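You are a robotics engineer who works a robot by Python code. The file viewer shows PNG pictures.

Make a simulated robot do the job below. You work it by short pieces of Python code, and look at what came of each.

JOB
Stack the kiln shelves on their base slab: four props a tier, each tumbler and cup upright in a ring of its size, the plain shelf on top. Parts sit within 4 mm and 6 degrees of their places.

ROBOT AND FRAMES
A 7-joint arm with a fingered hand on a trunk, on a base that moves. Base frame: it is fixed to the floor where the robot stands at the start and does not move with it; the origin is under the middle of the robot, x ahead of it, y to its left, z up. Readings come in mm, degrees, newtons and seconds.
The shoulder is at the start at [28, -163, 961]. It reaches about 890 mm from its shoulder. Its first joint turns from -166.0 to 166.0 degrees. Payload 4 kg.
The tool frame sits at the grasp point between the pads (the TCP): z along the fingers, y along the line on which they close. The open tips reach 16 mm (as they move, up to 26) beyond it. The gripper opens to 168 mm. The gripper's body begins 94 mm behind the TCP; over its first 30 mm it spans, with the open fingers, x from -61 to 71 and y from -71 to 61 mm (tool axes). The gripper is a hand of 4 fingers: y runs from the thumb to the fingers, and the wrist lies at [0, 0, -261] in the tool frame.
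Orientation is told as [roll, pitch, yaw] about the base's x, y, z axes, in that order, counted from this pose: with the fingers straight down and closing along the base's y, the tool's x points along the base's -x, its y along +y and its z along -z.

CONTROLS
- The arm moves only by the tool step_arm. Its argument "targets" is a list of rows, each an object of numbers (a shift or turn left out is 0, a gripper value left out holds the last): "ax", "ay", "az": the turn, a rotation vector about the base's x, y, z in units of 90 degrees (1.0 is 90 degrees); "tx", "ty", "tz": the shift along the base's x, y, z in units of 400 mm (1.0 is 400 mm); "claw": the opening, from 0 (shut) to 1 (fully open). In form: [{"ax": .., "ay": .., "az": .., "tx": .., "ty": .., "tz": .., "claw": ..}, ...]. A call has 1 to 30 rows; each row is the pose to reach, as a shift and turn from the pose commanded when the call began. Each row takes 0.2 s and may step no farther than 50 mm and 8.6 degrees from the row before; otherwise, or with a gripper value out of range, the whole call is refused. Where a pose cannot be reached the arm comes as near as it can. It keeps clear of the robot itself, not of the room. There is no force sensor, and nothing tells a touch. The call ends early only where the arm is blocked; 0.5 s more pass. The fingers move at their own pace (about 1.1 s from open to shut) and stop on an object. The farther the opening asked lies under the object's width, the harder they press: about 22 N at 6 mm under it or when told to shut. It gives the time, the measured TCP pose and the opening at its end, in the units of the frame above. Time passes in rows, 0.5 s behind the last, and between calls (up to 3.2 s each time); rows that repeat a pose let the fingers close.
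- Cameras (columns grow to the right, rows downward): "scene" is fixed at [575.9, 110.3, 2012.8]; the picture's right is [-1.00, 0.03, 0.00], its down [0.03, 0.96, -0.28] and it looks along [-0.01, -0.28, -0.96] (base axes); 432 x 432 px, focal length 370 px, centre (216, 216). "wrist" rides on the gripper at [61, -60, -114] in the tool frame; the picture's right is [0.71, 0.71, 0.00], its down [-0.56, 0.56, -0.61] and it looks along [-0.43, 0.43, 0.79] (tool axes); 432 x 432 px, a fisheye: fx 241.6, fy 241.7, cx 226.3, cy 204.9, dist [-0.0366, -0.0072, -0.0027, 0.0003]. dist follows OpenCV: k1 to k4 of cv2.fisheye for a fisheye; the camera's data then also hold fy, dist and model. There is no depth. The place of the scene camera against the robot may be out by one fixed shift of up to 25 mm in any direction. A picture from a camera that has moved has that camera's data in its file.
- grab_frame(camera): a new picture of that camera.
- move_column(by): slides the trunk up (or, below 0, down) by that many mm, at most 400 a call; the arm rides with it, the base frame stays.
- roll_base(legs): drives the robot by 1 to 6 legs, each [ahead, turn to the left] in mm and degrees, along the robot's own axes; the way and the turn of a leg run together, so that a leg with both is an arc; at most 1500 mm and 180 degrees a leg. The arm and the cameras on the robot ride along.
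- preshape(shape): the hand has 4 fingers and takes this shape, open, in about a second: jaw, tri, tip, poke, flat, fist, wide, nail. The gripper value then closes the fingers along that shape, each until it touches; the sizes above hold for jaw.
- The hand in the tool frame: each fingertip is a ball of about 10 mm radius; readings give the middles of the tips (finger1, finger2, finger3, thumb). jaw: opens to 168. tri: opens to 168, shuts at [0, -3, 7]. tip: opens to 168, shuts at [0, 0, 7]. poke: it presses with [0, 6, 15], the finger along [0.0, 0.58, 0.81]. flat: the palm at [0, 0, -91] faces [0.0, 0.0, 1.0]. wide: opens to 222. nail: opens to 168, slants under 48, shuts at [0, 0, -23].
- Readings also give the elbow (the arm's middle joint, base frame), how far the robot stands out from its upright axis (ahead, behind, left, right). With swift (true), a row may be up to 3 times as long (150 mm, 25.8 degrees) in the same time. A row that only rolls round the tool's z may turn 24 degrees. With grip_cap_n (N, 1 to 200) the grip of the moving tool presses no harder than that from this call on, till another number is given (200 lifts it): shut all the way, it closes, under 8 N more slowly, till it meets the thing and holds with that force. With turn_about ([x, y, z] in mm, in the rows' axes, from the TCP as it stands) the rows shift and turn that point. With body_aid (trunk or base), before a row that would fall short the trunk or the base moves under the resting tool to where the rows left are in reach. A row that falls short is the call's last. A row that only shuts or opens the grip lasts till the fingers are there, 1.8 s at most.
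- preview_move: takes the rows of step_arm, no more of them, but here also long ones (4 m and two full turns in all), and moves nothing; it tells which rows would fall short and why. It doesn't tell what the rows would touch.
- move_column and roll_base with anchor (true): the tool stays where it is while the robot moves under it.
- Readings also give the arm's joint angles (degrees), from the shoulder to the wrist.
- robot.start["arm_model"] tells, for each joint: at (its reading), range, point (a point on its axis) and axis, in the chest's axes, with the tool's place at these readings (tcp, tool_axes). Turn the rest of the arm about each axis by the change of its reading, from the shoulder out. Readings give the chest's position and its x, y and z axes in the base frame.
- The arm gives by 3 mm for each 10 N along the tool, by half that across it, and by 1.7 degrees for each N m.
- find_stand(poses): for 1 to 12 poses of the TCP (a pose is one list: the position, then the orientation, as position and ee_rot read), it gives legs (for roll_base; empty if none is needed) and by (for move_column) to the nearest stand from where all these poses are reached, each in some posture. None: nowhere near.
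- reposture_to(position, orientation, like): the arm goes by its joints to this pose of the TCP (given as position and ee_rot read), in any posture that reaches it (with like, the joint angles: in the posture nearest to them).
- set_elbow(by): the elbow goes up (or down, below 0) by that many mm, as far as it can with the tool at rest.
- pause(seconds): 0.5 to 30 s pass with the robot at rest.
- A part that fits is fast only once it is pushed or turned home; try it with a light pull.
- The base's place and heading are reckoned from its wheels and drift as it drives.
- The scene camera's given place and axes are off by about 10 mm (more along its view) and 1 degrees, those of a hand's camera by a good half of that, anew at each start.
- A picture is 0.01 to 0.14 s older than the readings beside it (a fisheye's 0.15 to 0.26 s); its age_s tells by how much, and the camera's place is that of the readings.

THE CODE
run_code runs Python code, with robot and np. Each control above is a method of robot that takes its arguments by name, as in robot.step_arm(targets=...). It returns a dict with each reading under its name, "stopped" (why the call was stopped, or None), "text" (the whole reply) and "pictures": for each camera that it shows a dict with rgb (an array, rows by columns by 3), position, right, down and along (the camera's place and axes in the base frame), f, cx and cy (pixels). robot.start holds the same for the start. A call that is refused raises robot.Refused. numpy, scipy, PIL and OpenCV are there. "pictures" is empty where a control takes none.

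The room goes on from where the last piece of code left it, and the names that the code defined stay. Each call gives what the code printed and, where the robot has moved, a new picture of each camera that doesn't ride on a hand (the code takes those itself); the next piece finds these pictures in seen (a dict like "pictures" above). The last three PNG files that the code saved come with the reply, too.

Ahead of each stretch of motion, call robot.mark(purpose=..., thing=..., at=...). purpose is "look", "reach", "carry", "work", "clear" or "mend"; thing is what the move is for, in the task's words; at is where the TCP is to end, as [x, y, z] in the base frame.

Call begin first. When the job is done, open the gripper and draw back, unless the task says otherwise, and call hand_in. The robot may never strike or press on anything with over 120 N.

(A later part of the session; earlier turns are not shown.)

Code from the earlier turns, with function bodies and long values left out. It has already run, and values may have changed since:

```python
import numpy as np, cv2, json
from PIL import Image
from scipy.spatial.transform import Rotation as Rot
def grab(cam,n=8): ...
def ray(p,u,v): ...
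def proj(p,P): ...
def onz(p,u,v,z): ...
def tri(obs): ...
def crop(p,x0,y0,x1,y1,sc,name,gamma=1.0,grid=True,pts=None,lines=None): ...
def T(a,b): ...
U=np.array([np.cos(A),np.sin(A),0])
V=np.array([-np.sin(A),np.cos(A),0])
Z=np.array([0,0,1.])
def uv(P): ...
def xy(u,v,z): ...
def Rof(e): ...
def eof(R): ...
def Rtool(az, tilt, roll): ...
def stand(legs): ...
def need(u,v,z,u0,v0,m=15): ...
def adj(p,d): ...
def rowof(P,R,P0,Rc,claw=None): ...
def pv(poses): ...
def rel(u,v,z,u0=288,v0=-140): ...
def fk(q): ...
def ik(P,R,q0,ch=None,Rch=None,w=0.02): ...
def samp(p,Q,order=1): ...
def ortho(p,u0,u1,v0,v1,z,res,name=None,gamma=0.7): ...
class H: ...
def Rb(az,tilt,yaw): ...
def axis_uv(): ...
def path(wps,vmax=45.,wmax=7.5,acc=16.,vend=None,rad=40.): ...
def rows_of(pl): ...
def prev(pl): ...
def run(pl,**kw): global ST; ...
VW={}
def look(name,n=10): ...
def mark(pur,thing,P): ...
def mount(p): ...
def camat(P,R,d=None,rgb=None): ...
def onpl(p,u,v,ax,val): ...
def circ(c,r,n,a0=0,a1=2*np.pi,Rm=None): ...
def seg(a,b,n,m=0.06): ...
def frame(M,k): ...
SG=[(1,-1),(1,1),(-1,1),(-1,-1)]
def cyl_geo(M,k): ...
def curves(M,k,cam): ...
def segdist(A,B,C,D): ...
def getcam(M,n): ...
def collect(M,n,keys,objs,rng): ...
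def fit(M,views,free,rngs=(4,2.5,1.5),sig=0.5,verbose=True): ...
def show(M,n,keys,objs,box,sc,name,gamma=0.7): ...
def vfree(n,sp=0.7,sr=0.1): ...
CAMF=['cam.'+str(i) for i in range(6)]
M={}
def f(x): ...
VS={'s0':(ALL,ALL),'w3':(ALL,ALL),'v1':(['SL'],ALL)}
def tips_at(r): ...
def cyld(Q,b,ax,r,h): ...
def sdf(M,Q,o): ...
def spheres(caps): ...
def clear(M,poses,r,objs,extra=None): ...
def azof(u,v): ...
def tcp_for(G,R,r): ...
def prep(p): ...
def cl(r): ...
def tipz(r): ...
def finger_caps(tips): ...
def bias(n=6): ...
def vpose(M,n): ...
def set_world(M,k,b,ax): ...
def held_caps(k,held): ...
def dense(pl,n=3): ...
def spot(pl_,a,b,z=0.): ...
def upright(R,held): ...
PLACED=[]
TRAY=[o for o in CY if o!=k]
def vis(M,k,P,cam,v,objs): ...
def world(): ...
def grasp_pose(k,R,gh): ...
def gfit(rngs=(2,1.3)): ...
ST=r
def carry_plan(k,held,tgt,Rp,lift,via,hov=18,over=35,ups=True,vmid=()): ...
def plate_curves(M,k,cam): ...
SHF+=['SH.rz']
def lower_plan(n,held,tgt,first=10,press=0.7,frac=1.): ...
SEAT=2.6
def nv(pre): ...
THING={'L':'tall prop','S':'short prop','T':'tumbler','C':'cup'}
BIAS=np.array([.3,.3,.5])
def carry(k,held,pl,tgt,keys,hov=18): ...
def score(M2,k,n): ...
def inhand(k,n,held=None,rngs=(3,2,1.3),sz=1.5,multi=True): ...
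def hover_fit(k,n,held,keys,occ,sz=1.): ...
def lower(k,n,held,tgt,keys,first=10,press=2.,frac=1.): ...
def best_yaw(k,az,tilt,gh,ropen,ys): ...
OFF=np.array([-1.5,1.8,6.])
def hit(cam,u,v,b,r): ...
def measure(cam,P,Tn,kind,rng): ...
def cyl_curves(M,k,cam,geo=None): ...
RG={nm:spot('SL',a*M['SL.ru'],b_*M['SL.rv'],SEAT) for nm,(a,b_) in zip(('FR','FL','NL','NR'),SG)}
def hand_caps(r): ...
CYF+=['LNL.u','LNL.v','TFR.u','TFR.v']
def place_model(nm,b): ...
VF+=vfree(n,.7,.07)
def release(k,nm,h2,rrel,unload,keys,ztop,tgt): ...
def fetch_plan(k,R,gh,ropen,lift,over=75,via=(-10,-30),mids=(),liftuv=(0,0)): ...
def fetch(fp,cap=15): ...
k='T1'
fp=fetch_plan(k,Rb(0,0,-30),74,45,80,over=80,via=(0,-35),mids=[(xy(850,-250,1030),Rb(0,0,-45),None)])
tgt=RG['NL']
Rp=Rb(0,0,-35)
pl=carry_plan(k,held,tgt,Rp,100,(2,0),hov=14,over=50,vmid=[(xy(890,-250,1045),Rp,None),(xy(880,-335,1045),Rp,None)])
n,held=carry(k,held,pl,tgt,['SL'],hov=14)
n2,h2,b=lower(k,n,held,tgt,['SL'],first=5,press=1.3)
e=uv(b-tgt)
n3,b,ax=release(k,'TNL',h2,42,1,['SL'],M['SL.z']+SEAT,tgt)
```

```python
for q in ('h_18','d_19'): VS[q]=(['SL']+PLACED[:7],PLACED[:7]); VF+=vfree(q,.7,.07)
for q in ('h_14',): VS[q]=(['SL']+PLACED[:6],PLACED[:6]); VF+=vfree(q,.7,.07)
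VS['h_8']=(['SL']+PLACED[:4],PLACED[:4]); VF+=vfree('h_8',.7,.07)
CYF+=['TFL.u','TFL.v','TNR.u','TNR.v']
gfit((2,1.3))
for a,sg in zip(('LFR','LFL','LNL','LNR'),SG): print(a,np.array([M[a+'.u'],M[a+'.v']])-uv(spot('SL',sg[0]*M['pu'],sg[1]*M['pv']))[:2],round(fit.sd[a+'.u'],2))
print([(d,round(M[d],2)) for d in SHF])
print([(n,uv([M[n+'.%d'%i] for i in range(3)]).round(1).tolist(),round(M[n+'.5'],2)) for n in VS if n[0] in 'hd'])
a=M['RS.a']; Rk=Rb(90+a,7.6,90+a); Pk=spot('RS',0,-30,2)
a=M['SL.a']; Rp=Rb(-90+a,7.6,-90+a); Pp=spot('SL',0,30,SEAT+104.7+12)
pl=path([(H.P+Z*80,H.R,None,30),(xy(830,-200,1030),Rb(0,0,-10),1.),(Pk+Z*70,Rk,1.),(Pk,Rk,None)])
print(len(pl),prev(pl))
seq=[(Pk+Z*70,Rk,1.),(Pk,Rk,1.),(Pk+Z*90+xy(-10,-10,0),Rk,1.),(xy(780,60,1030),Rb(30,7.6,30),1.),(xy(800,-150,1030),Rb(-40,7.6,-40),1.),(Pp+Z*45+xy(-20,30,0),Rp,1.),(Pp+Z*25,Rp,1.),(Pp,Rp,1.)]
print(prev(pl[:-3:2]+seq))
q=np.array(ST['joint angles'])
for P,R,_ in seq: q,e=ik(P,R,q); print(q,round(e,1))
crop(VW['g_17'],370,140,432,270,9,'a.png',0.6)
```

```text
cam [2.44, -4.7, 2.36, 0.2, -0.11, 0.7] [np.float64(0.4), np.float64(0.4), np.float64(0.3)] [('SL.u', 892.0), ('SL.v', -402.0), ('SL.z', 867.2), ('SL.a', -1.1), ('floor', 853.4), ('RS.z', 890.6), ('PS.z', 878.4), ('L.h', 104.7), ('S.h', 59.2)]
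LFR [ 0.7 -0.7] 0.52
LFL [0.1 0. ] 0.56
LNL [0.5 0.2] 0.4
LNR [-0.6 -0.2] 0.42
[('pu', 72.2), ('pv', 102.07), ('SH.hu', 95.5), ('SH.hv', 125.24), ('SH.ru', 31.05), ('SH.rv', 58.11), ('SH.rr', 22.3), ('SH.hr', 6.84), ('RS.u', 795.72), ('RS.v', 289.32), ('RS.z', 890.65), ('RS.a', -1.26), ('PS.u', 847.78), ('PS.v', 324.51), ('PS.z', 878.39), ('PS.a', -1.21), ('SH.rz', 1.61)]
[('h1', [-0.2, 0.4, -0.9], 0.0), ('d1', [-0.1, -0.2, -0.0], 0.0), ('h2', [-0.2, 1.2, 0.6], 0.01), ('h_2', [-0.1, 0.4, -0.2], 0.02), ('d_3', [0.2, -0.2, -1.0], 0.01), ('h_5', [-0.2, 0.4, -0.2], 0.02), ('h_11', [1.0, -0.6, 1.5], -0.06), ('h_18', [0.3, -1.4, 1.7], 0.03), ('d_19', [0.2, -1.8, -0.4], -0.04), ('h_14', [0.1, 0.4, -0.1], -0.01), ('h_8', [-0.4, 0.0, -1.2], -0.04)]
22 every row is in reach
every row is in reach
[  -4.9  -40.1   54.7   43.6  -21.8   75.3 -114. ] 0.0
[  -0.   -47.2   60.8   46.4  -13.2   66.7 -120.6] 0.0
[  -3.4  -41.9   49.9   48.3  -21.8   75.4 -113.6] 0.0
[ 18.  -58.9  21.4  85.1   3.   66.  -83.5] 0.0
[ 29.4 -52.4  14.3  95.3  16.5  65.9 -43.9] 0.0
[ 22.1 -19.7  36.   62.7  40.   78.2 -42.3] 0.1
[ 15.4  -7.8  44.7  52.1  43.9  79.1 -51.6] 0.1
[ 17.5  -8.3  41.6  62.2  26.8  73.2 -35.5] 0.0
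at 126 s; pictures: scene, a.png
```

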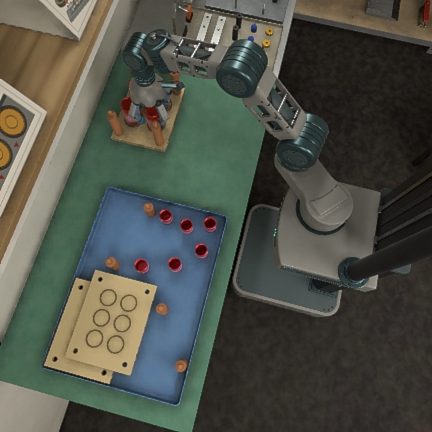

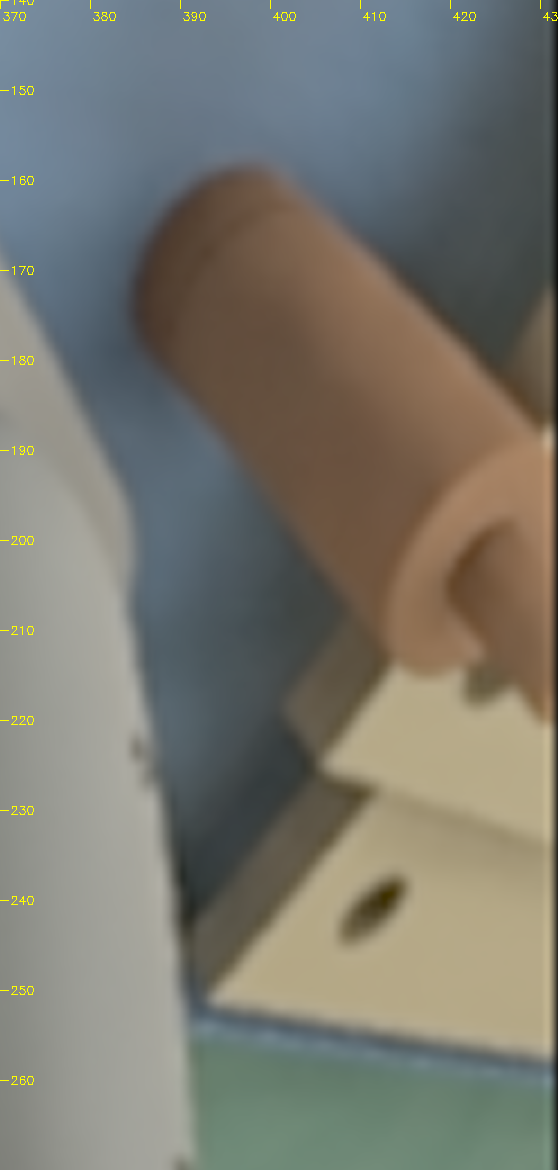

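```python
a=M['RS.a']; Rk=Rb(90+a,7.6,90+a); Pk=spot('RS',0,-30,2)
pl=path([(H.P+Z*80,H.R,None,30),(xy(835,-230,1035),Rb(0,0,-20),None),(xy(800,150,1000),Rb(70,6,70),1.),(Pk+Z*62,Rk,1.,30)])
print(len(pl),prev(pl),clear(M,dense(pl)[6:],None,world()))
mark('reach','ring shelf',Pk); run(pl)
r=robot.preshape(shape='wide'); ST=r; print(r['text'])
n=nv('w'); p=look(n); prep(p); fit(M,{n:(world(),world())},vfree(n,1.,.1),verbose=2)
show(M,n,world(),world(),(0,0,432,432),2.8,'a.png')
S3_=grab('scene',12); crop(S3_,30,230,230,410,6,'b.png',0.8)
```

```text
23 every row is in reach (13.6, 'LNL')
t 131.5 uv [796.3 259.5 956.2] err [1.2 0.2 1.6] [-0.15, -0.16, -0.07] gap 167.9 q [-5.1, -40.3, 54.7, 45.0, -19.0, 74.0, -116.5] trunk 2.0  {"joints allow a turn about the tool's z of": [300.0, -100.0]}
t: 132.4
position: [836.8, 36.1, 956.1]
ee_rot: [-0.1, -7.5, 73.1]
finger_gap: 221.7
shape: wide
fingertips: [[120.9, -0.1, -9.8], [-0.8, 121.2, -11.2], [-120.9, -0.1, -10.5], [0.1, -121.2, -11.2]]
joint angles: [-5.0, -40.4, 54.7, 45.0, -18.9, 73.9, -116.5]
elbow: [587.7, -154.9, 1228.3]
trunk travel left (down, up): [-588.0, 2.0]
robot x, y, heading: [158.4, -211.4, -17.1]
stands out: [708.0, 258.0, 568.0, 267.0]
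chest position: [159.0, -210.2, 1105.9]
chest axes: [[0.9554, -0.2954, -0.0001], [0.2954, 0.9554, -0.0002], [0.0001, 0.0001, 1.0]]
w_21/S2:39,0.40 w_21/S3:41,0.23 w_21/S4:72,0.16 w_21/C6:32,0.79 w_21/RS:273,0.19 w_21/PS:35,0.26
w_21.0 2.00±0.1  w_21.1 -0.04±0.1  w_21.2 -0.62±0.1  w_21.3 -0.07±0.0  w_21.4 -0.03±0.0  w_21.5 0.08±0.0
at 132 s; pictures: scene, a.png, b.png
```

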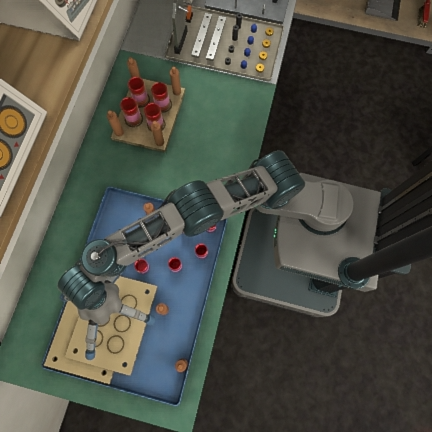

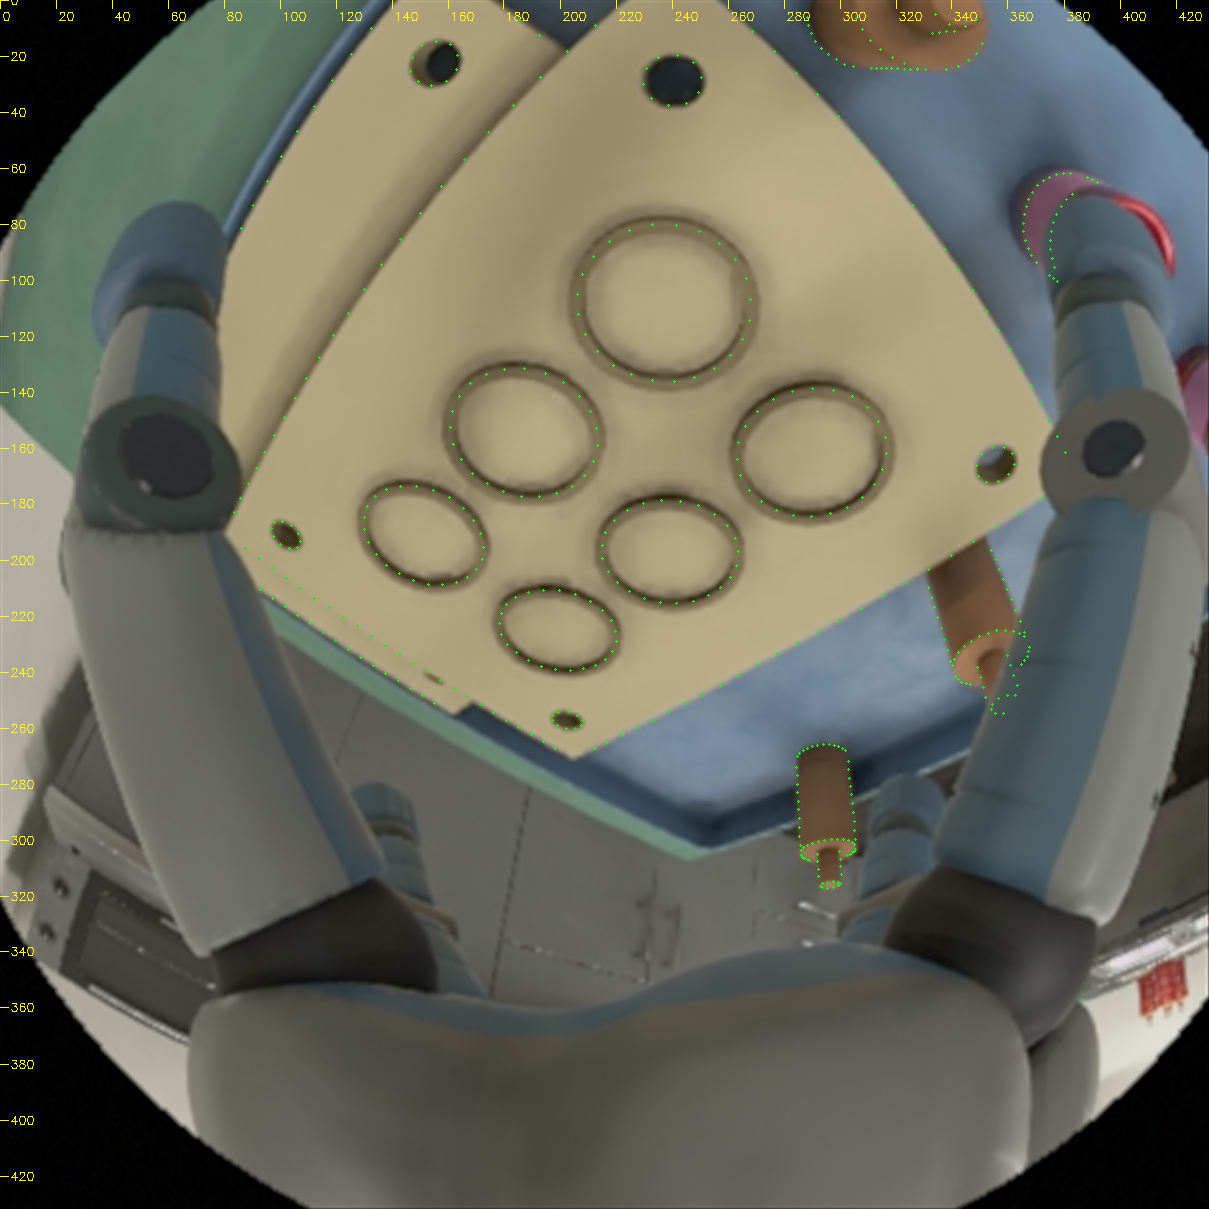

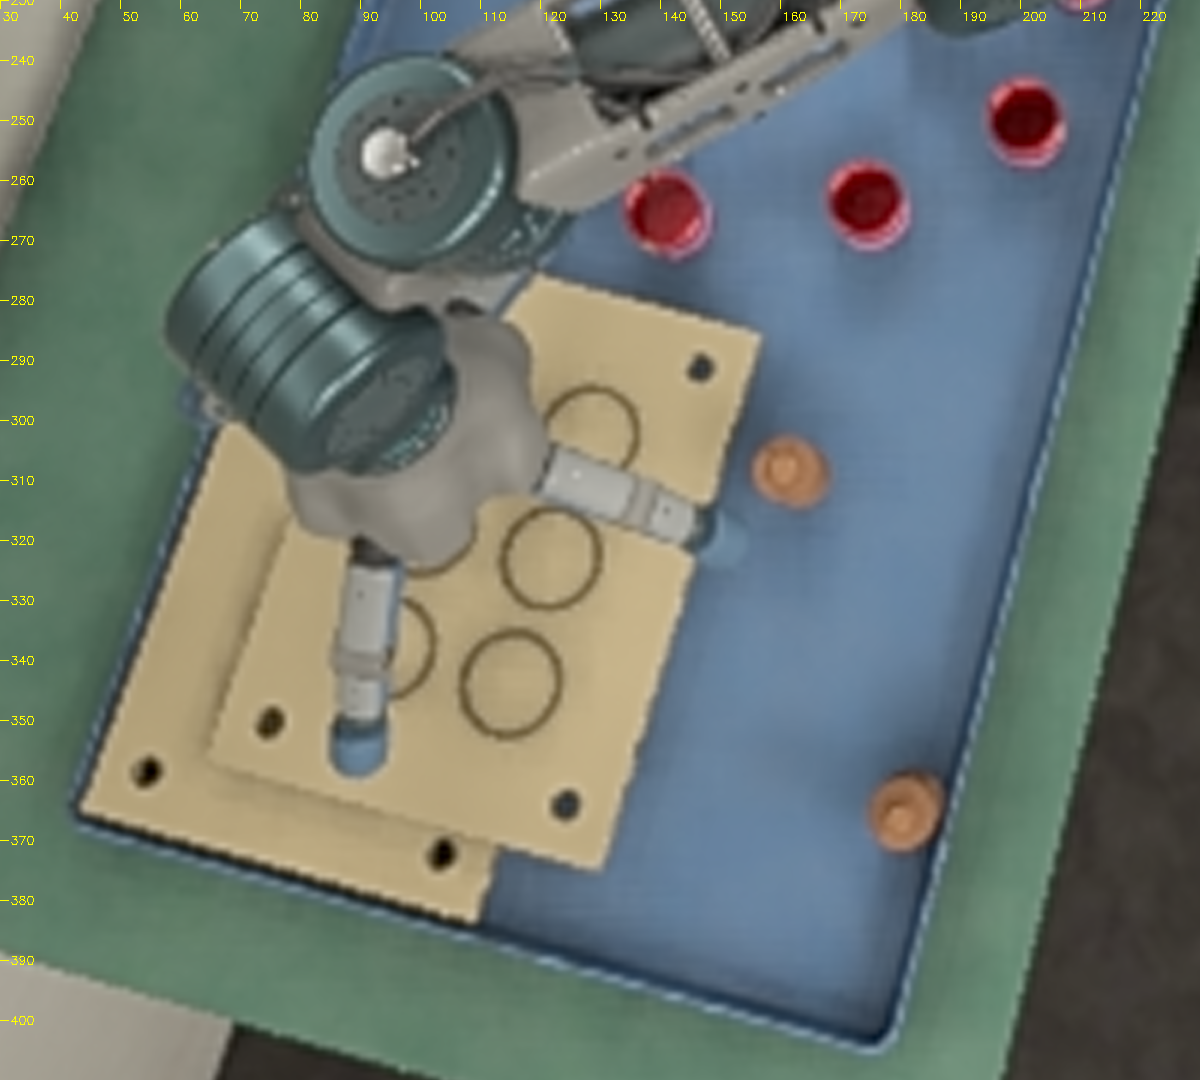

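```python
ct=camat(np.zeros(3),np.eye(3),np.array([M[c] for c in CAMF])); o=np.array([OFF[0],OFF[1],0])
for nm,q,ax,val in [('thumb mid',(59,160),0,14),('f1 mid',(398,160),1,-12),('thumb dist',(60,108),0,6),('f1 dist',(392,108),1,-6)]:
    print(nm,onpl(ct,*q,ax,val+o[ax])-o)
VS[n]=(world(),world()); VF+=vfree(n,.7,.07)
P,Rv=vpose(M,n); print(uv(P-H.P))
pl=path([(Pk+Z*22-(P-H.P),Rk,0.92)],vmax=25); run(pl+[(pl[-1][0],Rk,0.92)]); print(ST['fingertips'])
n=nv('w'); p=look(n); prep(p); fit(M,{n:(['RS','PS','S3','S4','S2'],world())},vfree(n,1.,.1),verbose=2)
crop(p,0,0,432,432,2.8,'a.png',0.6,pts=proj(ct,np.array(ST['fingertips'])+o))
S3_=grab('scene',12); crop(S3_,40,260,180,390,8,'b.png',0.8)
```

```text
thumb mid [ 14.  -85.5 -59.1]
f1 mid [ 84.5 -12.  -57.1]
thumb dist [   6.  -107.8  -26. ]
f1 dist [105.  -6. -25.]
[2.8 1.  0.7]
t 133.8 uv [793.3 258.2 914. ] err [ 1.  -0.1  0.1] [-0.12, -0.07, -0.06] gap 203.8 q [-1.0, -46.1, 57.9, 47.4, -13.7, 68.4, -120.2] trunk 2.0  {"joints allow a turn about the tool's z of": [300.0, -100.0]}
[[110.6, 0.4, -6.2], [0.6, 111.5, -6.1], [-110.3, -0.2, -5.8], [-0.2, -110.9, -5.5]]
w_22/RS:213,0.21 w_22/PS:19,0.52 w_22/S3:6,0.32 w_22/S4:42,0.23 w_22/S2:24,0.18
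w_22.0 1.89±0.1  w_22.1 -0.20±0.1  w_22.2 -0.65±0.1  w_22.3 -0.03±0.1  w_22.4 -0.03±0.1  w_22.5 0.07±0.0
at 134 s; pictures: scene, a.png, b.png
```

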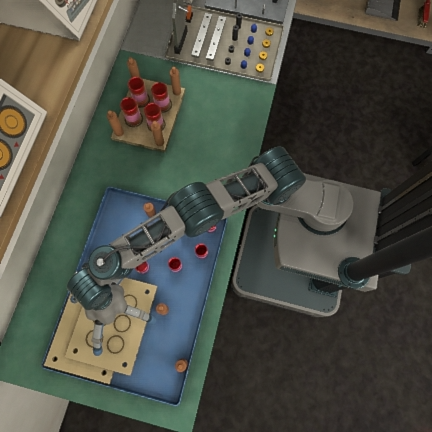

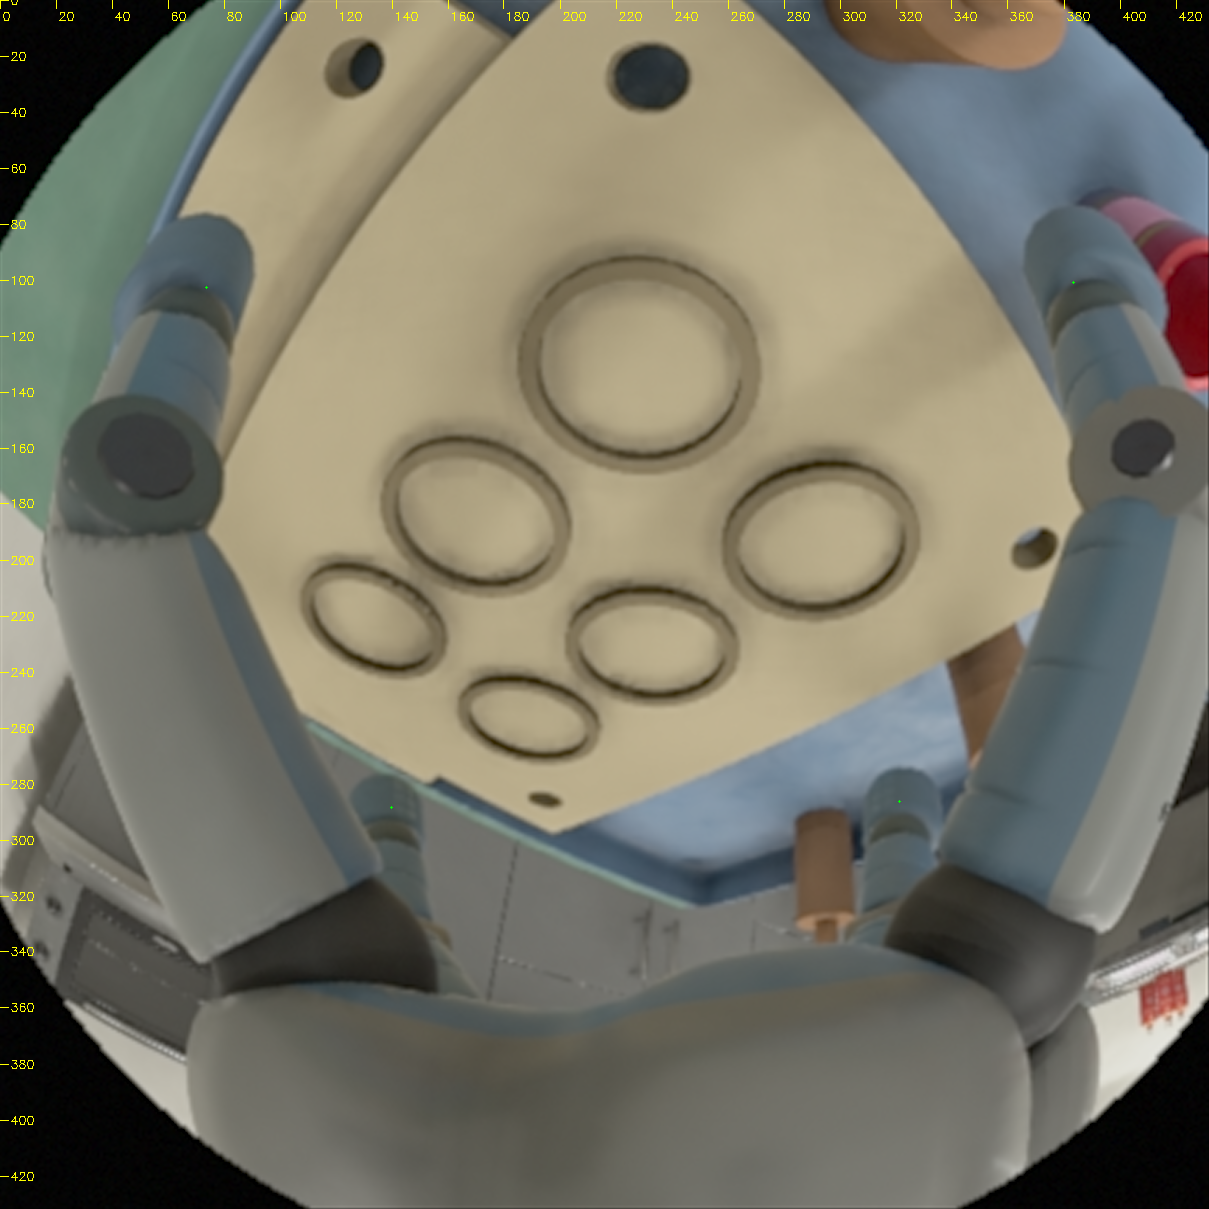

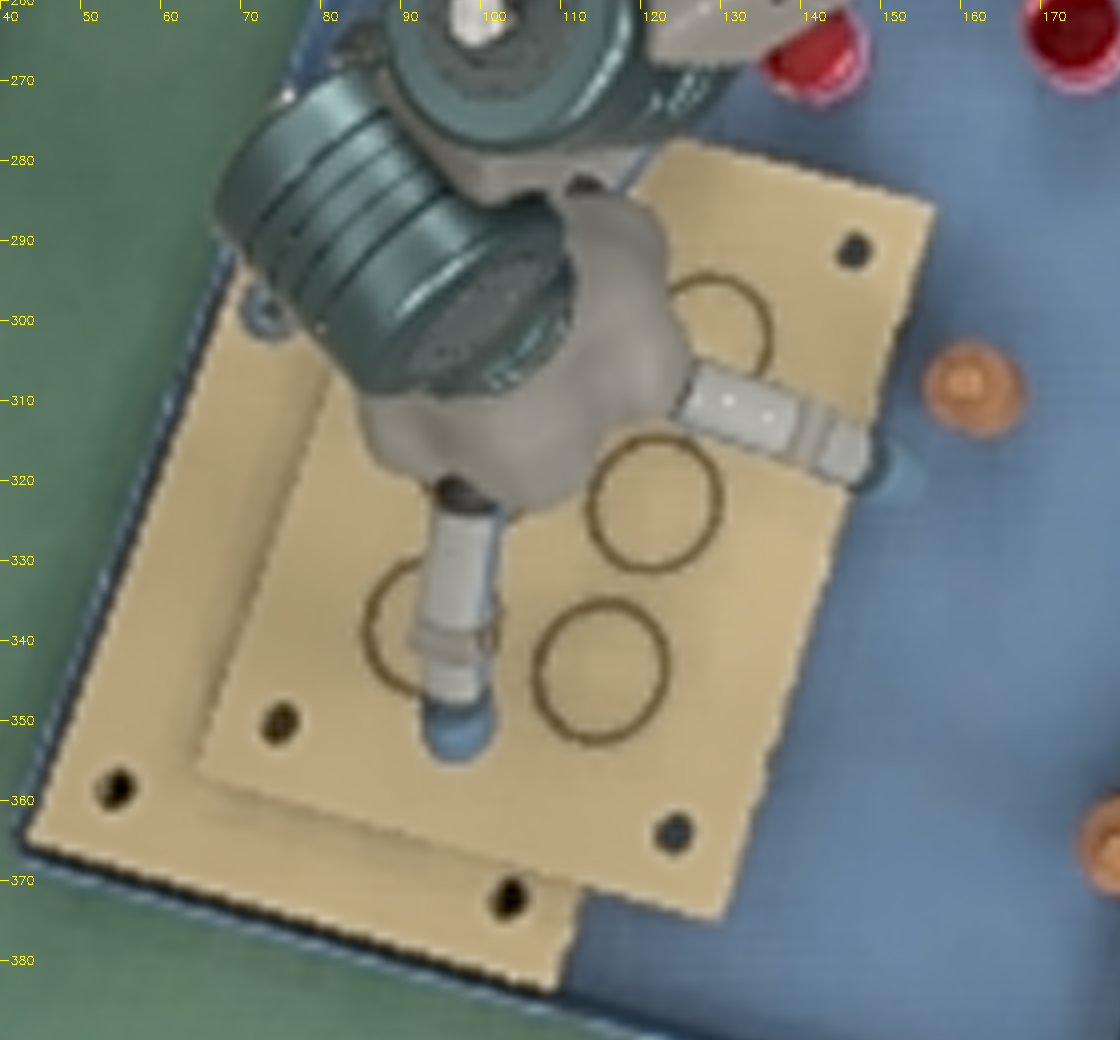

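```python
a=M['RS.a']; Rk=Rb(90+a,8.2,90+a)
cen=spot('RS',0,-33.5,0); cen[2]=887.0; Pt=cen-Rk@np.array([OFF[0],OFF[1],0])
P,Rv=vpose(M,n); dR=Rot.from_matrix(H.R@Rv.T); print(uv(P-H.P),np.degrees(dR.as_rotvec()).round(2).tolist())
Rkc=dR.as_matrix()@Rk; Pc=Pt-(P-H.P)
pl=path([(Pc,Rkc,None)],vmax=10); print(len(pl),prev(pl)); run(pl)
n=nv('w'); p=look(n); prep(p); fit(M,{n:(['RS','PS','S3','S4','S2'],world())},vfree(n,1.5,.1),verbose=2)
P,Rv=vpose(M,n); c,Rm=frame(M,'RS'); print('tips in shelf frame',((np.array(ST['fingertips'])+o)@Rv.T+P-c)@Rm)
crop(p,0,0,432,432,2.8,'a.png',0.6)
```

```text
[2.7 0.6 0.1] [0.17, 0.08, -0.04]
4 every row is in reach
t 135.1 uv [794.5 253.5 887.7] err [ 0.5 -0.2  1. ] [-0.39, -0.12, 0.08] gap 203.2 q [0.9, -47.9, 60.0, 49.1, -12.7, 64.5, -121.5] trunk 2.0  {"joints allow a turn about the tool's z of": [300.0, -110.0]}
w_23/RS:181,0.32 w_23/PS:23,0.23 w_23/S4:21,0.37 w_23/S2:25,0.19
w_23.0 2.36±0.1  w_23.1 0.50±0.1  w_23.2 -0.42±0.1  w_23.3 -0.13±0.1  w_23.4 0.01±0.1  w_23.5 0.10±0.0
tips in shelf frame [[  -0.4 -143.6  -12.2]
 [-111.8  -34.5    2.7]
 [  -0.4   75.3   17.7]
 [ 111.6  -33.4    1. ]]
at 135 s; pictures: scene, a.png
```

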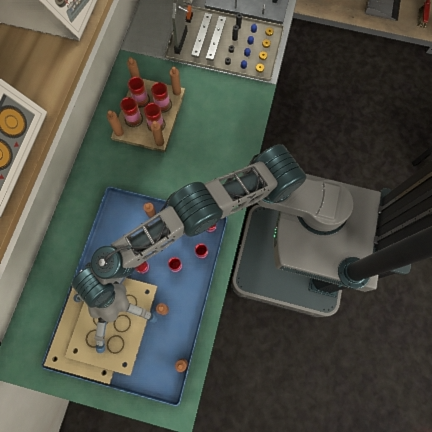

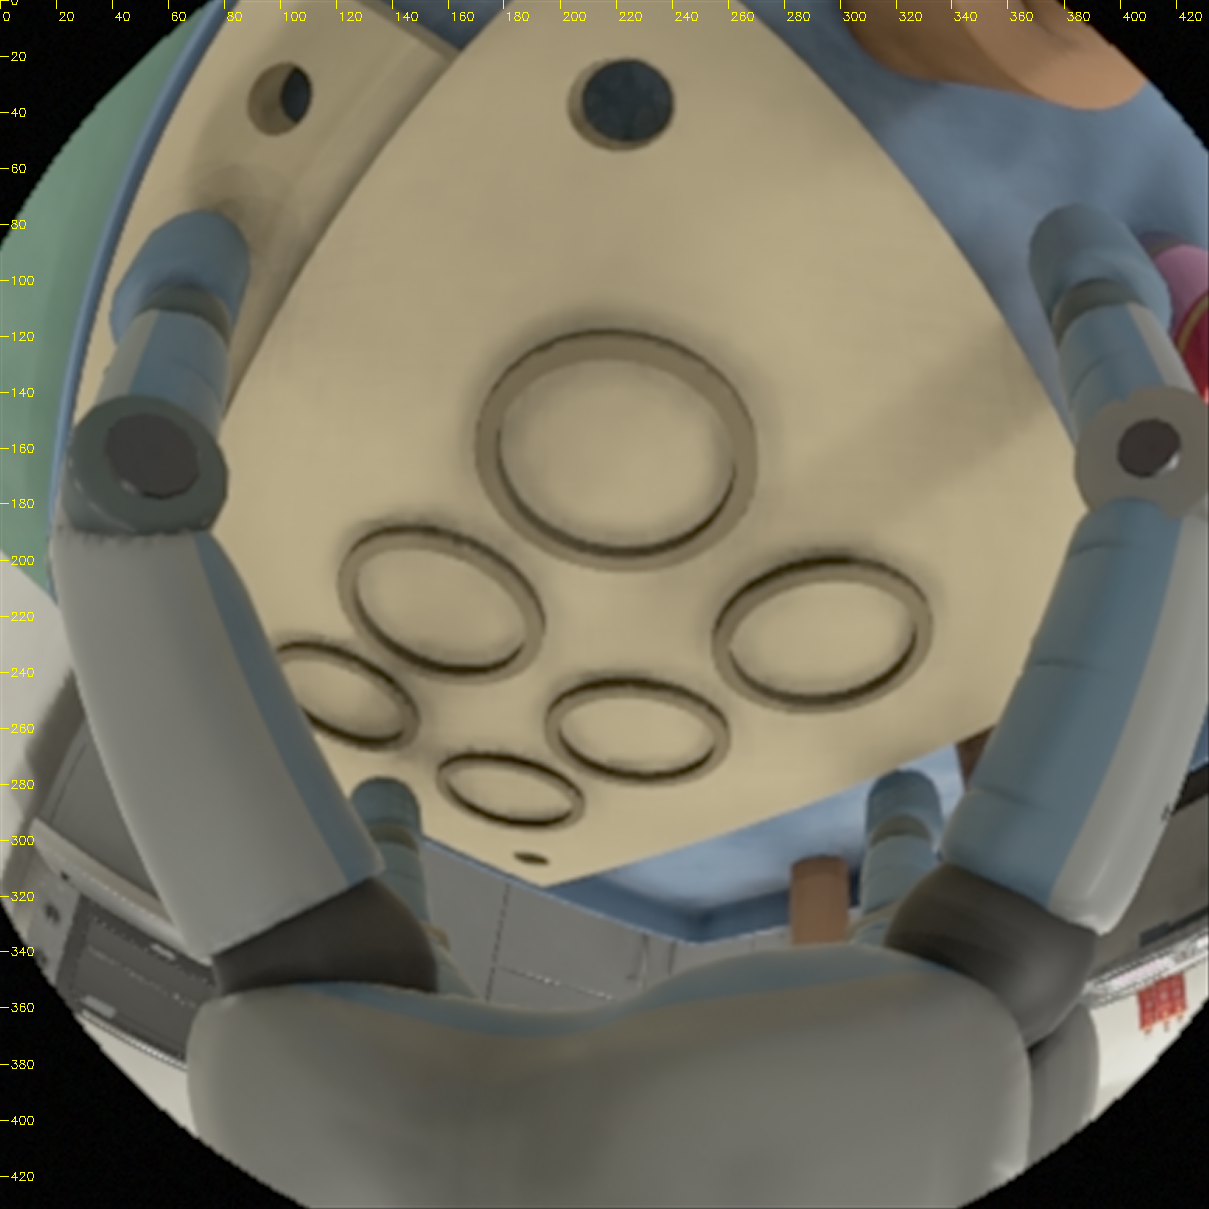

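```python
run([(H.P,H.R,0.826)]*3,grip_cap_n=200); print(ST['fingertips'])
r=robot.pause(seconds=0.6); ST=r; print(r['finger_gap'],r['fingertips'],uv(r['position']))
n=nv('w'); p=look(n); prep(p); fit(M,{n:(['RS','PS','S3','S4','S2'],world())},vfree(n,1.5,.1),verbose=2)
P,Rv=vpose(M,n); c,Rm=frame(M,'RS'); print('tips in shelf frame',((np.array(ST['fingertips'])+o)@Rv.T+P-c)@Rm)
crop(p,0,0,432,432,2.8,'a.png',0.6)
```

```text
t 136.3 uv [794.3 253.9 888.9] err [0.3 0.2 2.2] [-0.45, -0.31, -0.14] gap 189.4 q [1.2, -48.3, 59.8, 49.3, -12.4, 64.3, -121.7] trunk 2.0  {"joints allow a turn about the tool's z of": [300.0, -110.0]}
[[104.2, -0.1, -0.5], [0.0, 105.5, 0.6], [-100.3, -0.6, 2.4], [0.2, -102.6, 1.2]]
190.5 [[103.4, 0.3, 0.2], [0.0, 105.5, 0.6], [-100.3, -0.6, 2.4], [-0.3, -103.6, 0.8]] [794.3 253.9 888.9]
w_24/RS:166,0.29 w_24/PS:34,0.26 w_24/S4:15,0.29 w_24/S2:25,0.51
w_24.0 1.37±0.1  w_24.1 -0.69±0.1  w_24.2 0.14±0.1  w_24.3 -0.11±0.1  w_24.4 -0.05±0.1  w_24.5 0.13±0.0
tips in shelf frame [[  -0.5 -136.3  -16.4]
 [-105.8  -33.9   -3. ]
 [   0.2   65.7    9.6]
 [ 103.3  -33.5   -2.2]]
at 137 s; pictures: scene, a.png
```

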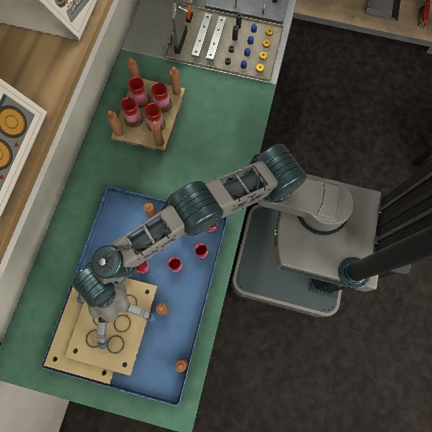

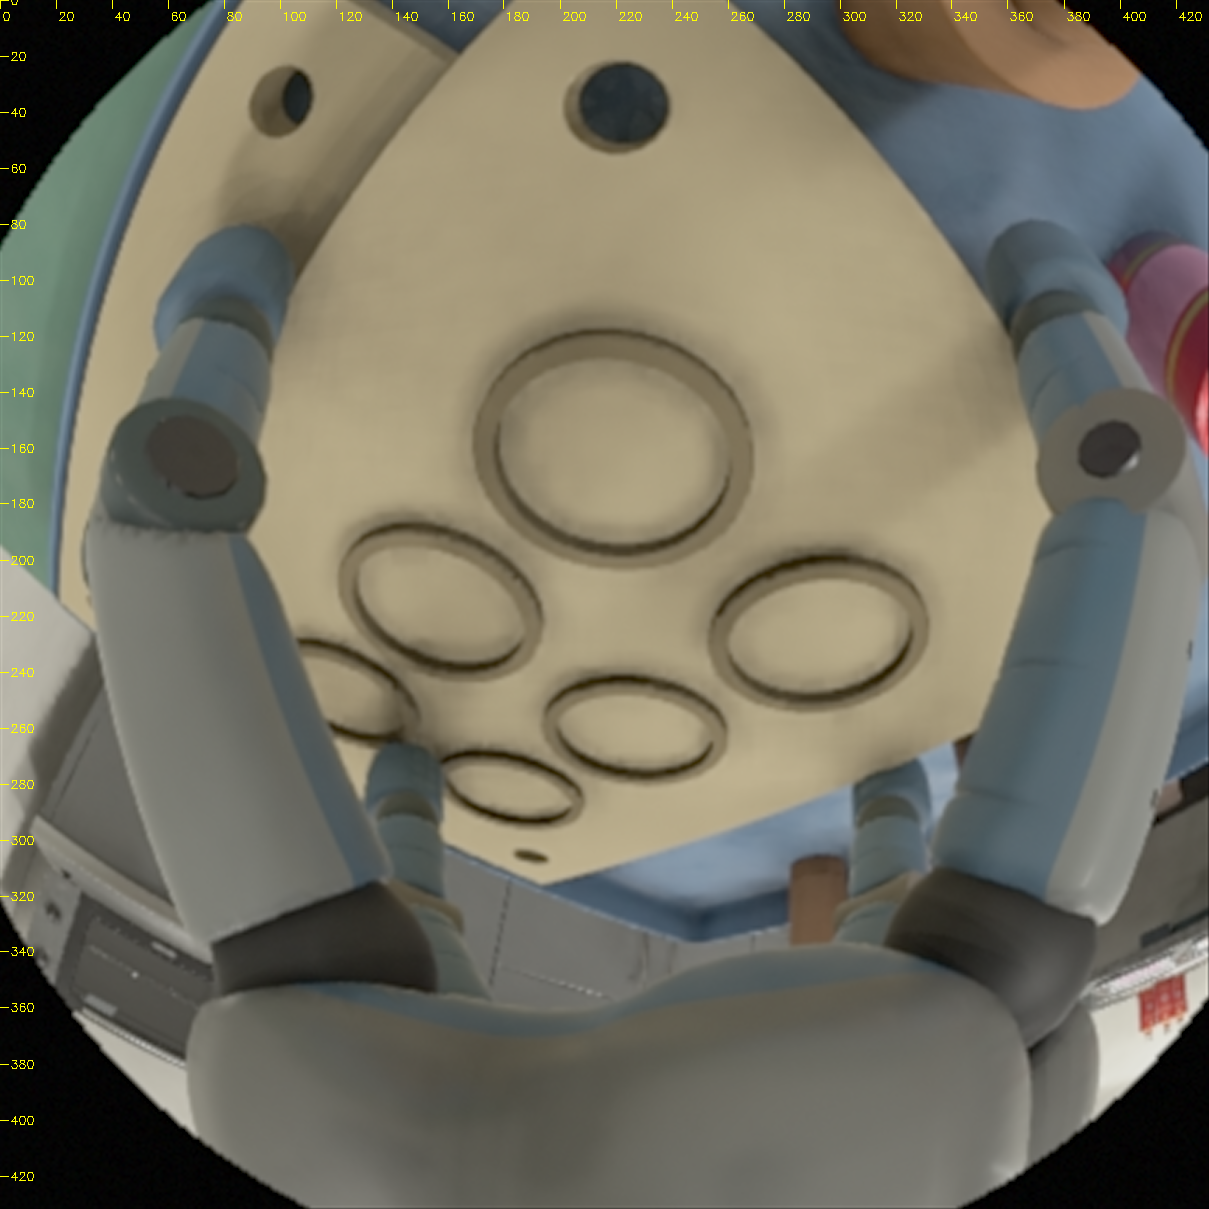

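```python
def plate_inhand(k,n,held=None,rngs=(6,4,2.5,1.5,1.3)):
    prep(VW[n]); P,R=vpose(M,n); M2=dict(M); B=np.stack([U,V,Z],1)
    if held is not None:
        c=P+R@held[0]; e=Rot.from_matrix(B.T@R@held[1]).as_euler('xyz',degrees=True)
        M2[k+'.u'],M2[k+'.v'],M2[k+'.z']=map(float,uv(c)); M2[k+'.rx'],M2[k+'.ry'],M2[k+'.a']=map(float,e)
    fr=[k+'.'+a for a in('u','v','z','rx','ry','a')]
    fit(M2,{n:([k],[])},fr,rngs=rngs); c,Rm=frame(M2,k); plate_inhand.M=M2
    o=np.array([OFF[0],OFF[1],0]); print(' tips in shelf frame',(((np.array(VW[n]['st']['fingertips'])+o)@R.T+P-c)@Rm).ravel())
    return R.T@(c-P),R.T@Rm
def tipz(r): return 6. if r<=94 else float(np.interp(r,[94,100,105,111,121],[6,2.5,.5,-6,-11]))
def finger_caps(tips):
    caps=[]
    for t in np.asarray(tips,float):
        r=np.hypot(t[0],t[1]); e=np.array([t[0],t[1],0])/r; kn=46*e+[0,0,-101]
        m1=np.interp(r,[10,34,94,104,111,121],[56,62,71,82,88,85])*e+[0,0,np.interp(r,[10,34,94,121],[-51,-53,-58,-59])]
        caps+=[(kn,m1,13.5),(m1,(m1+t)/2,12.),((m1+t)/2,t-(t-m1)/np.linalg.norm(t-m1)*2,12.)]
    return caps
hs0=plate_inhand('RS',n,rngs=(2,1.3))
mark('carry','ring shelf',spot('SL',0,33.5,113))
run(path([(H.P+Z*15,H.R,None)],vmax=5,acc=4)); print(ST['fingertips'])
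n=nv('w'); p=look(n); hs=plate_inhand('RS',n,hs0)
show(plate_inhand.M,n,['RS'],[],(0,0,432,432),2.8,'a.png')
```

```text
w_24/RS:168,0.26
RS.u 795.84±0.1  RS.v 289.34±0.1  RS.z 890.54±0.1  RS.rx 0.14±0.1  RS.ry 0.21±0.1  RS.a -1.32±0.1
 tips in shelf frame [  -0.4 -136.4  -16.  -105.9  -34.1   -3.2   -0.1   65.7    9.5  103.2  -33.4   -1.6]
t 138.2 uv [794.9 251.5 903.1] err [ 0.9 -2.1  1.4] [-0.26, -0.05, -0.2] gap 182.6 q [0.3, -46.8, 58.5, 48.8, -14.1, 66.3, -120.4] trunk 2.0  {"joints allow a turn about the tool's z of": [300.0, -110.0]}
[[99.9, -0.2, 3.0], [-0.6, 98.5, 3.4], [-93.4, -0.2, 5.4], [0.0, -98.0, 3.1]]
w_25/RS:113,0.54
RS.u 795.42±0.1  RS.v 288.61±0.1  RS.z 895.39±0.2  RS.rx 1.25±0.2  RS.ry 4.58±0.3  RS.a -1.91±0.1
 tips in shelf frame [   0.9 -133.3   -6.2  -99.3  -34.3   -2.5   -2.4   58.9   14.2   96.6  -33.2   13.2]
at 138 s; pictures: scene, a.png
```

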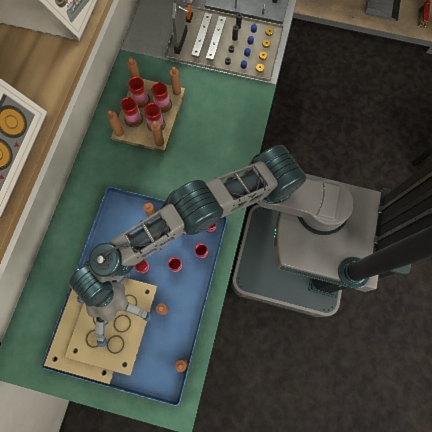

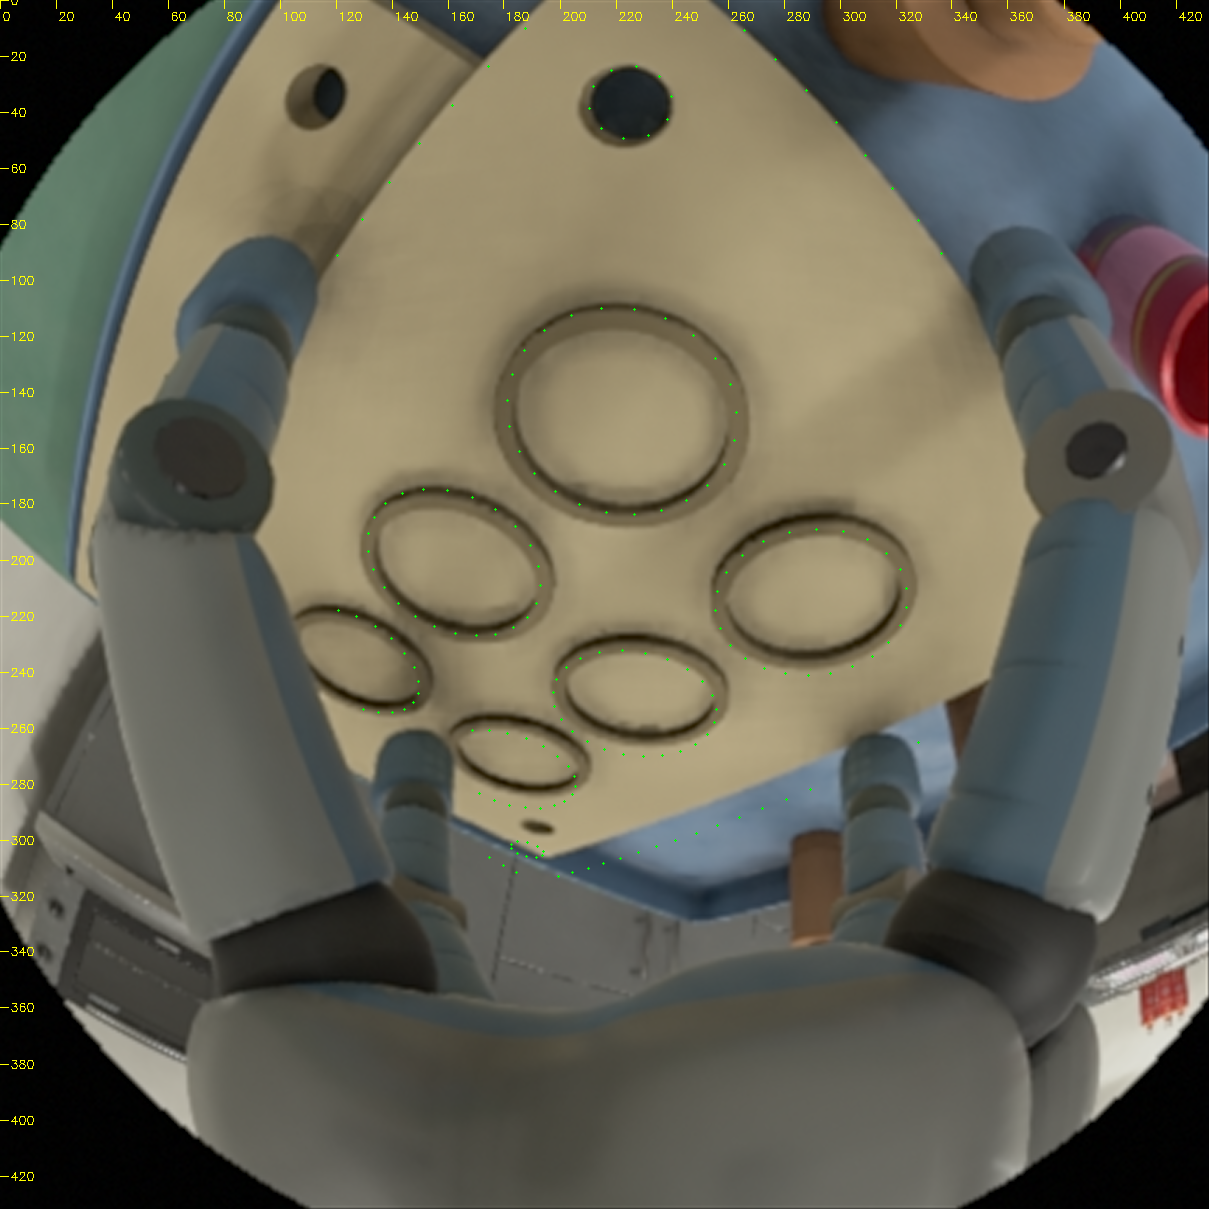

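```python
for nm,q,ax,val in [('thumb mid',(69,162),0,14),('f1 mid',(396,160),1,-12),('thumb dist',(77,115),0,6),('f1 dist',(378,110),1,-6)]:
    print(nm,onpl(ct,*q,ax,val+o[ax])-o)
mark('mend','ring shelf',spot('RS',0,0,0))
run([(H.P,H.R,1.0)]); print(ST['fingertips'])
n=nv('w'); p=look(n); prep(p); fit(M,{n:(['PS','S3','S4','S2','C6'],world())},vfree(n,1.5,.1),verbose=2)
hs=plate_inhand('RS',n,rngs=(4,2,1.3)); print([round(M['RS.'+a],2) for a in 'uvza'])
show(plate_inhand.M,n,['RS','PS'],['RS'],(0,0,432,432),2.8,'a.png')
```

```text
thumb mid [ 14.  -82.6 -57. ]
f1 mid [ 84.  -12.  -56.5]
thumb dist [  6.  -99.4 -22.1]
f1 dist [ 99.9  -6.  -19.2]
t 138.9 uv [794.5 255.1 902.7] err [0.4 1.5 1. ] [-0.36, -0.02, 0.1] gap 222.0 q [0.2, -46.9, 58.6, 48.7, -13.7, 66.2, -120.7] trunk 2.0  {"joints allow a turn about the tool's z of": [300.0, -110.0]}
[[119.2, -0.4, -9.7], [0.0, 119.4, -10.0], [-119.5, -0.1, -10.2], [0.5, -121.3, -11.5]]
w_26/PS:16,0.53 w_26/S3:6,0.29 w_26/S4:29,0.20 w_26/S2:27,0.16
w_26.0 2.97±0.1  w_26.1 -0.57±0.1  w_26.2 -1.60±0.2  w_26.3 0.04±0.1  w_26.4 0.07±0.1  w_26.5 0.03±0.0
w_26/RS:209,0.26
RS.u 795.76±0.1  RS.v 289.66±0.1  RS.z 890.53±0.1  RS.rx 0.34±0.1  RS.ry 0.18±0.1  RS.a -1.29±0.1
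 tips in shelf frame [   0.9 -152.3    5.1 -119.1  -34.3   21.2    0.3   84.2   37.5  121.6  -34.8   23. ]
[795.72, 289.32, 890.65, -1.26]
at 139 s; pictures: scene, a.png
```

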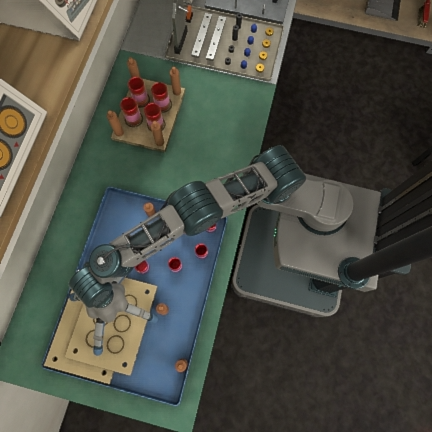

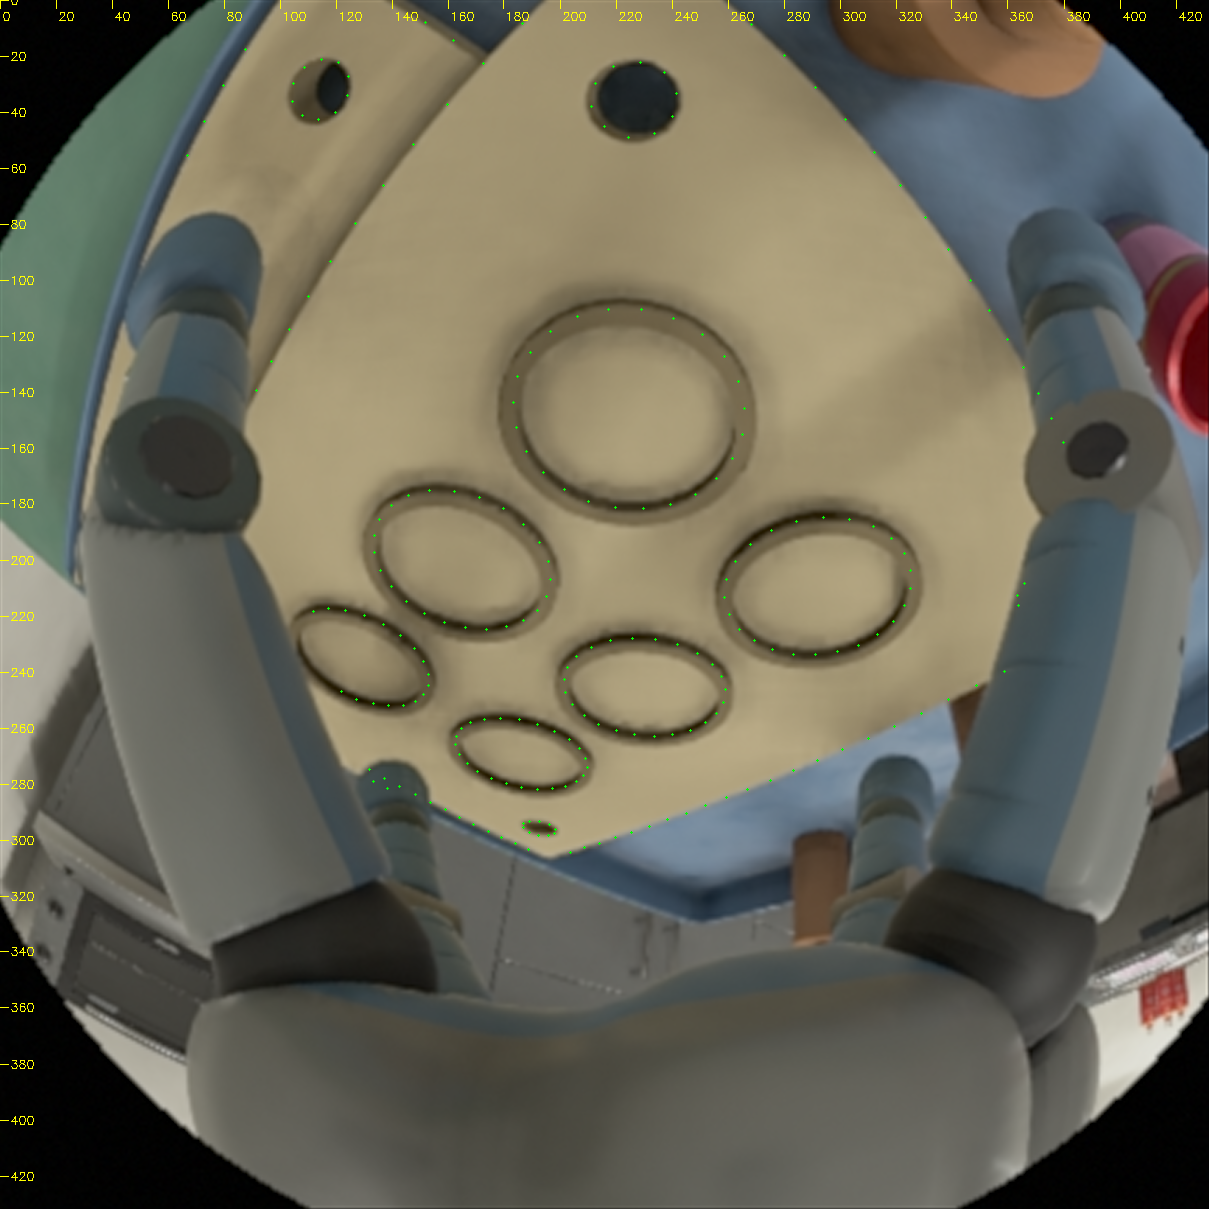

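```python
a=M['RS.a']; Rk=Rb(0,0,90+a)
cen=spot('RS',0,0,0); cen[2]=889.7; Pt=cen-Rk@o
dP=xy(2.4,0.7,0.3); Pc=Pt-dP
pl=path([(Pc+Z*14,Rk,None,25),(Pc,Rk,None,7)],rad=6); print(len(pl),prev(pl)); run(pl); print(ST['fingertips'])
n=nv('w'); p=look(n); prep(p); fit(M,{n:(['RS','PS','S3','S4','S2'],world())},vfree(n,1.5,.1),verbose=2)
P,Rv=vpose(M,n); c,Rm=frame(M,'RS'); print('tips in shelf frame',((np.array(ST['fingertips'])+o)@Rv.T+P-c)@Rm)
crop(p,0,0,432,432,2.8,'a.png',0.6)
```

```text
6 every row is in reach
t 140.6 uv [796.4 287.8 890.4] err [1.3 0.7 1. ] [0.18, 0.26, -0.04] gap 222.0 q [-17.7, -31.4, 67.5, 33.8, -1.0, 78.7, -130.3] trunk 2.0  {"joints allow a turn about the tool's z of": [310.0, -80.0]}
[[121.5, 0.2, -12.2], [-0.6, 122.0, -10.6], [-121.6, 0.0, -11.1], [-0.6, -122.0, -12.3]]
w_27/RS:178,0.45 w_27/S4:10,0.24
w_27.0 1.29±0.1  w_27.1 0.01±0.1  w_27.2 0.11±0.1  w_27.3 -0.13±0.1  w_27.4 -0.01±0.1  w_27.5 0.08±0.1
tips in shelf frame [[  -0.6 -121.    12. ]
 [-122.5    1.    10.7]
 [  -0.6  122.1   10.9]
 [ 121.5    1.2   11.7]]
at 141 s; pictures: scene, a.png
```

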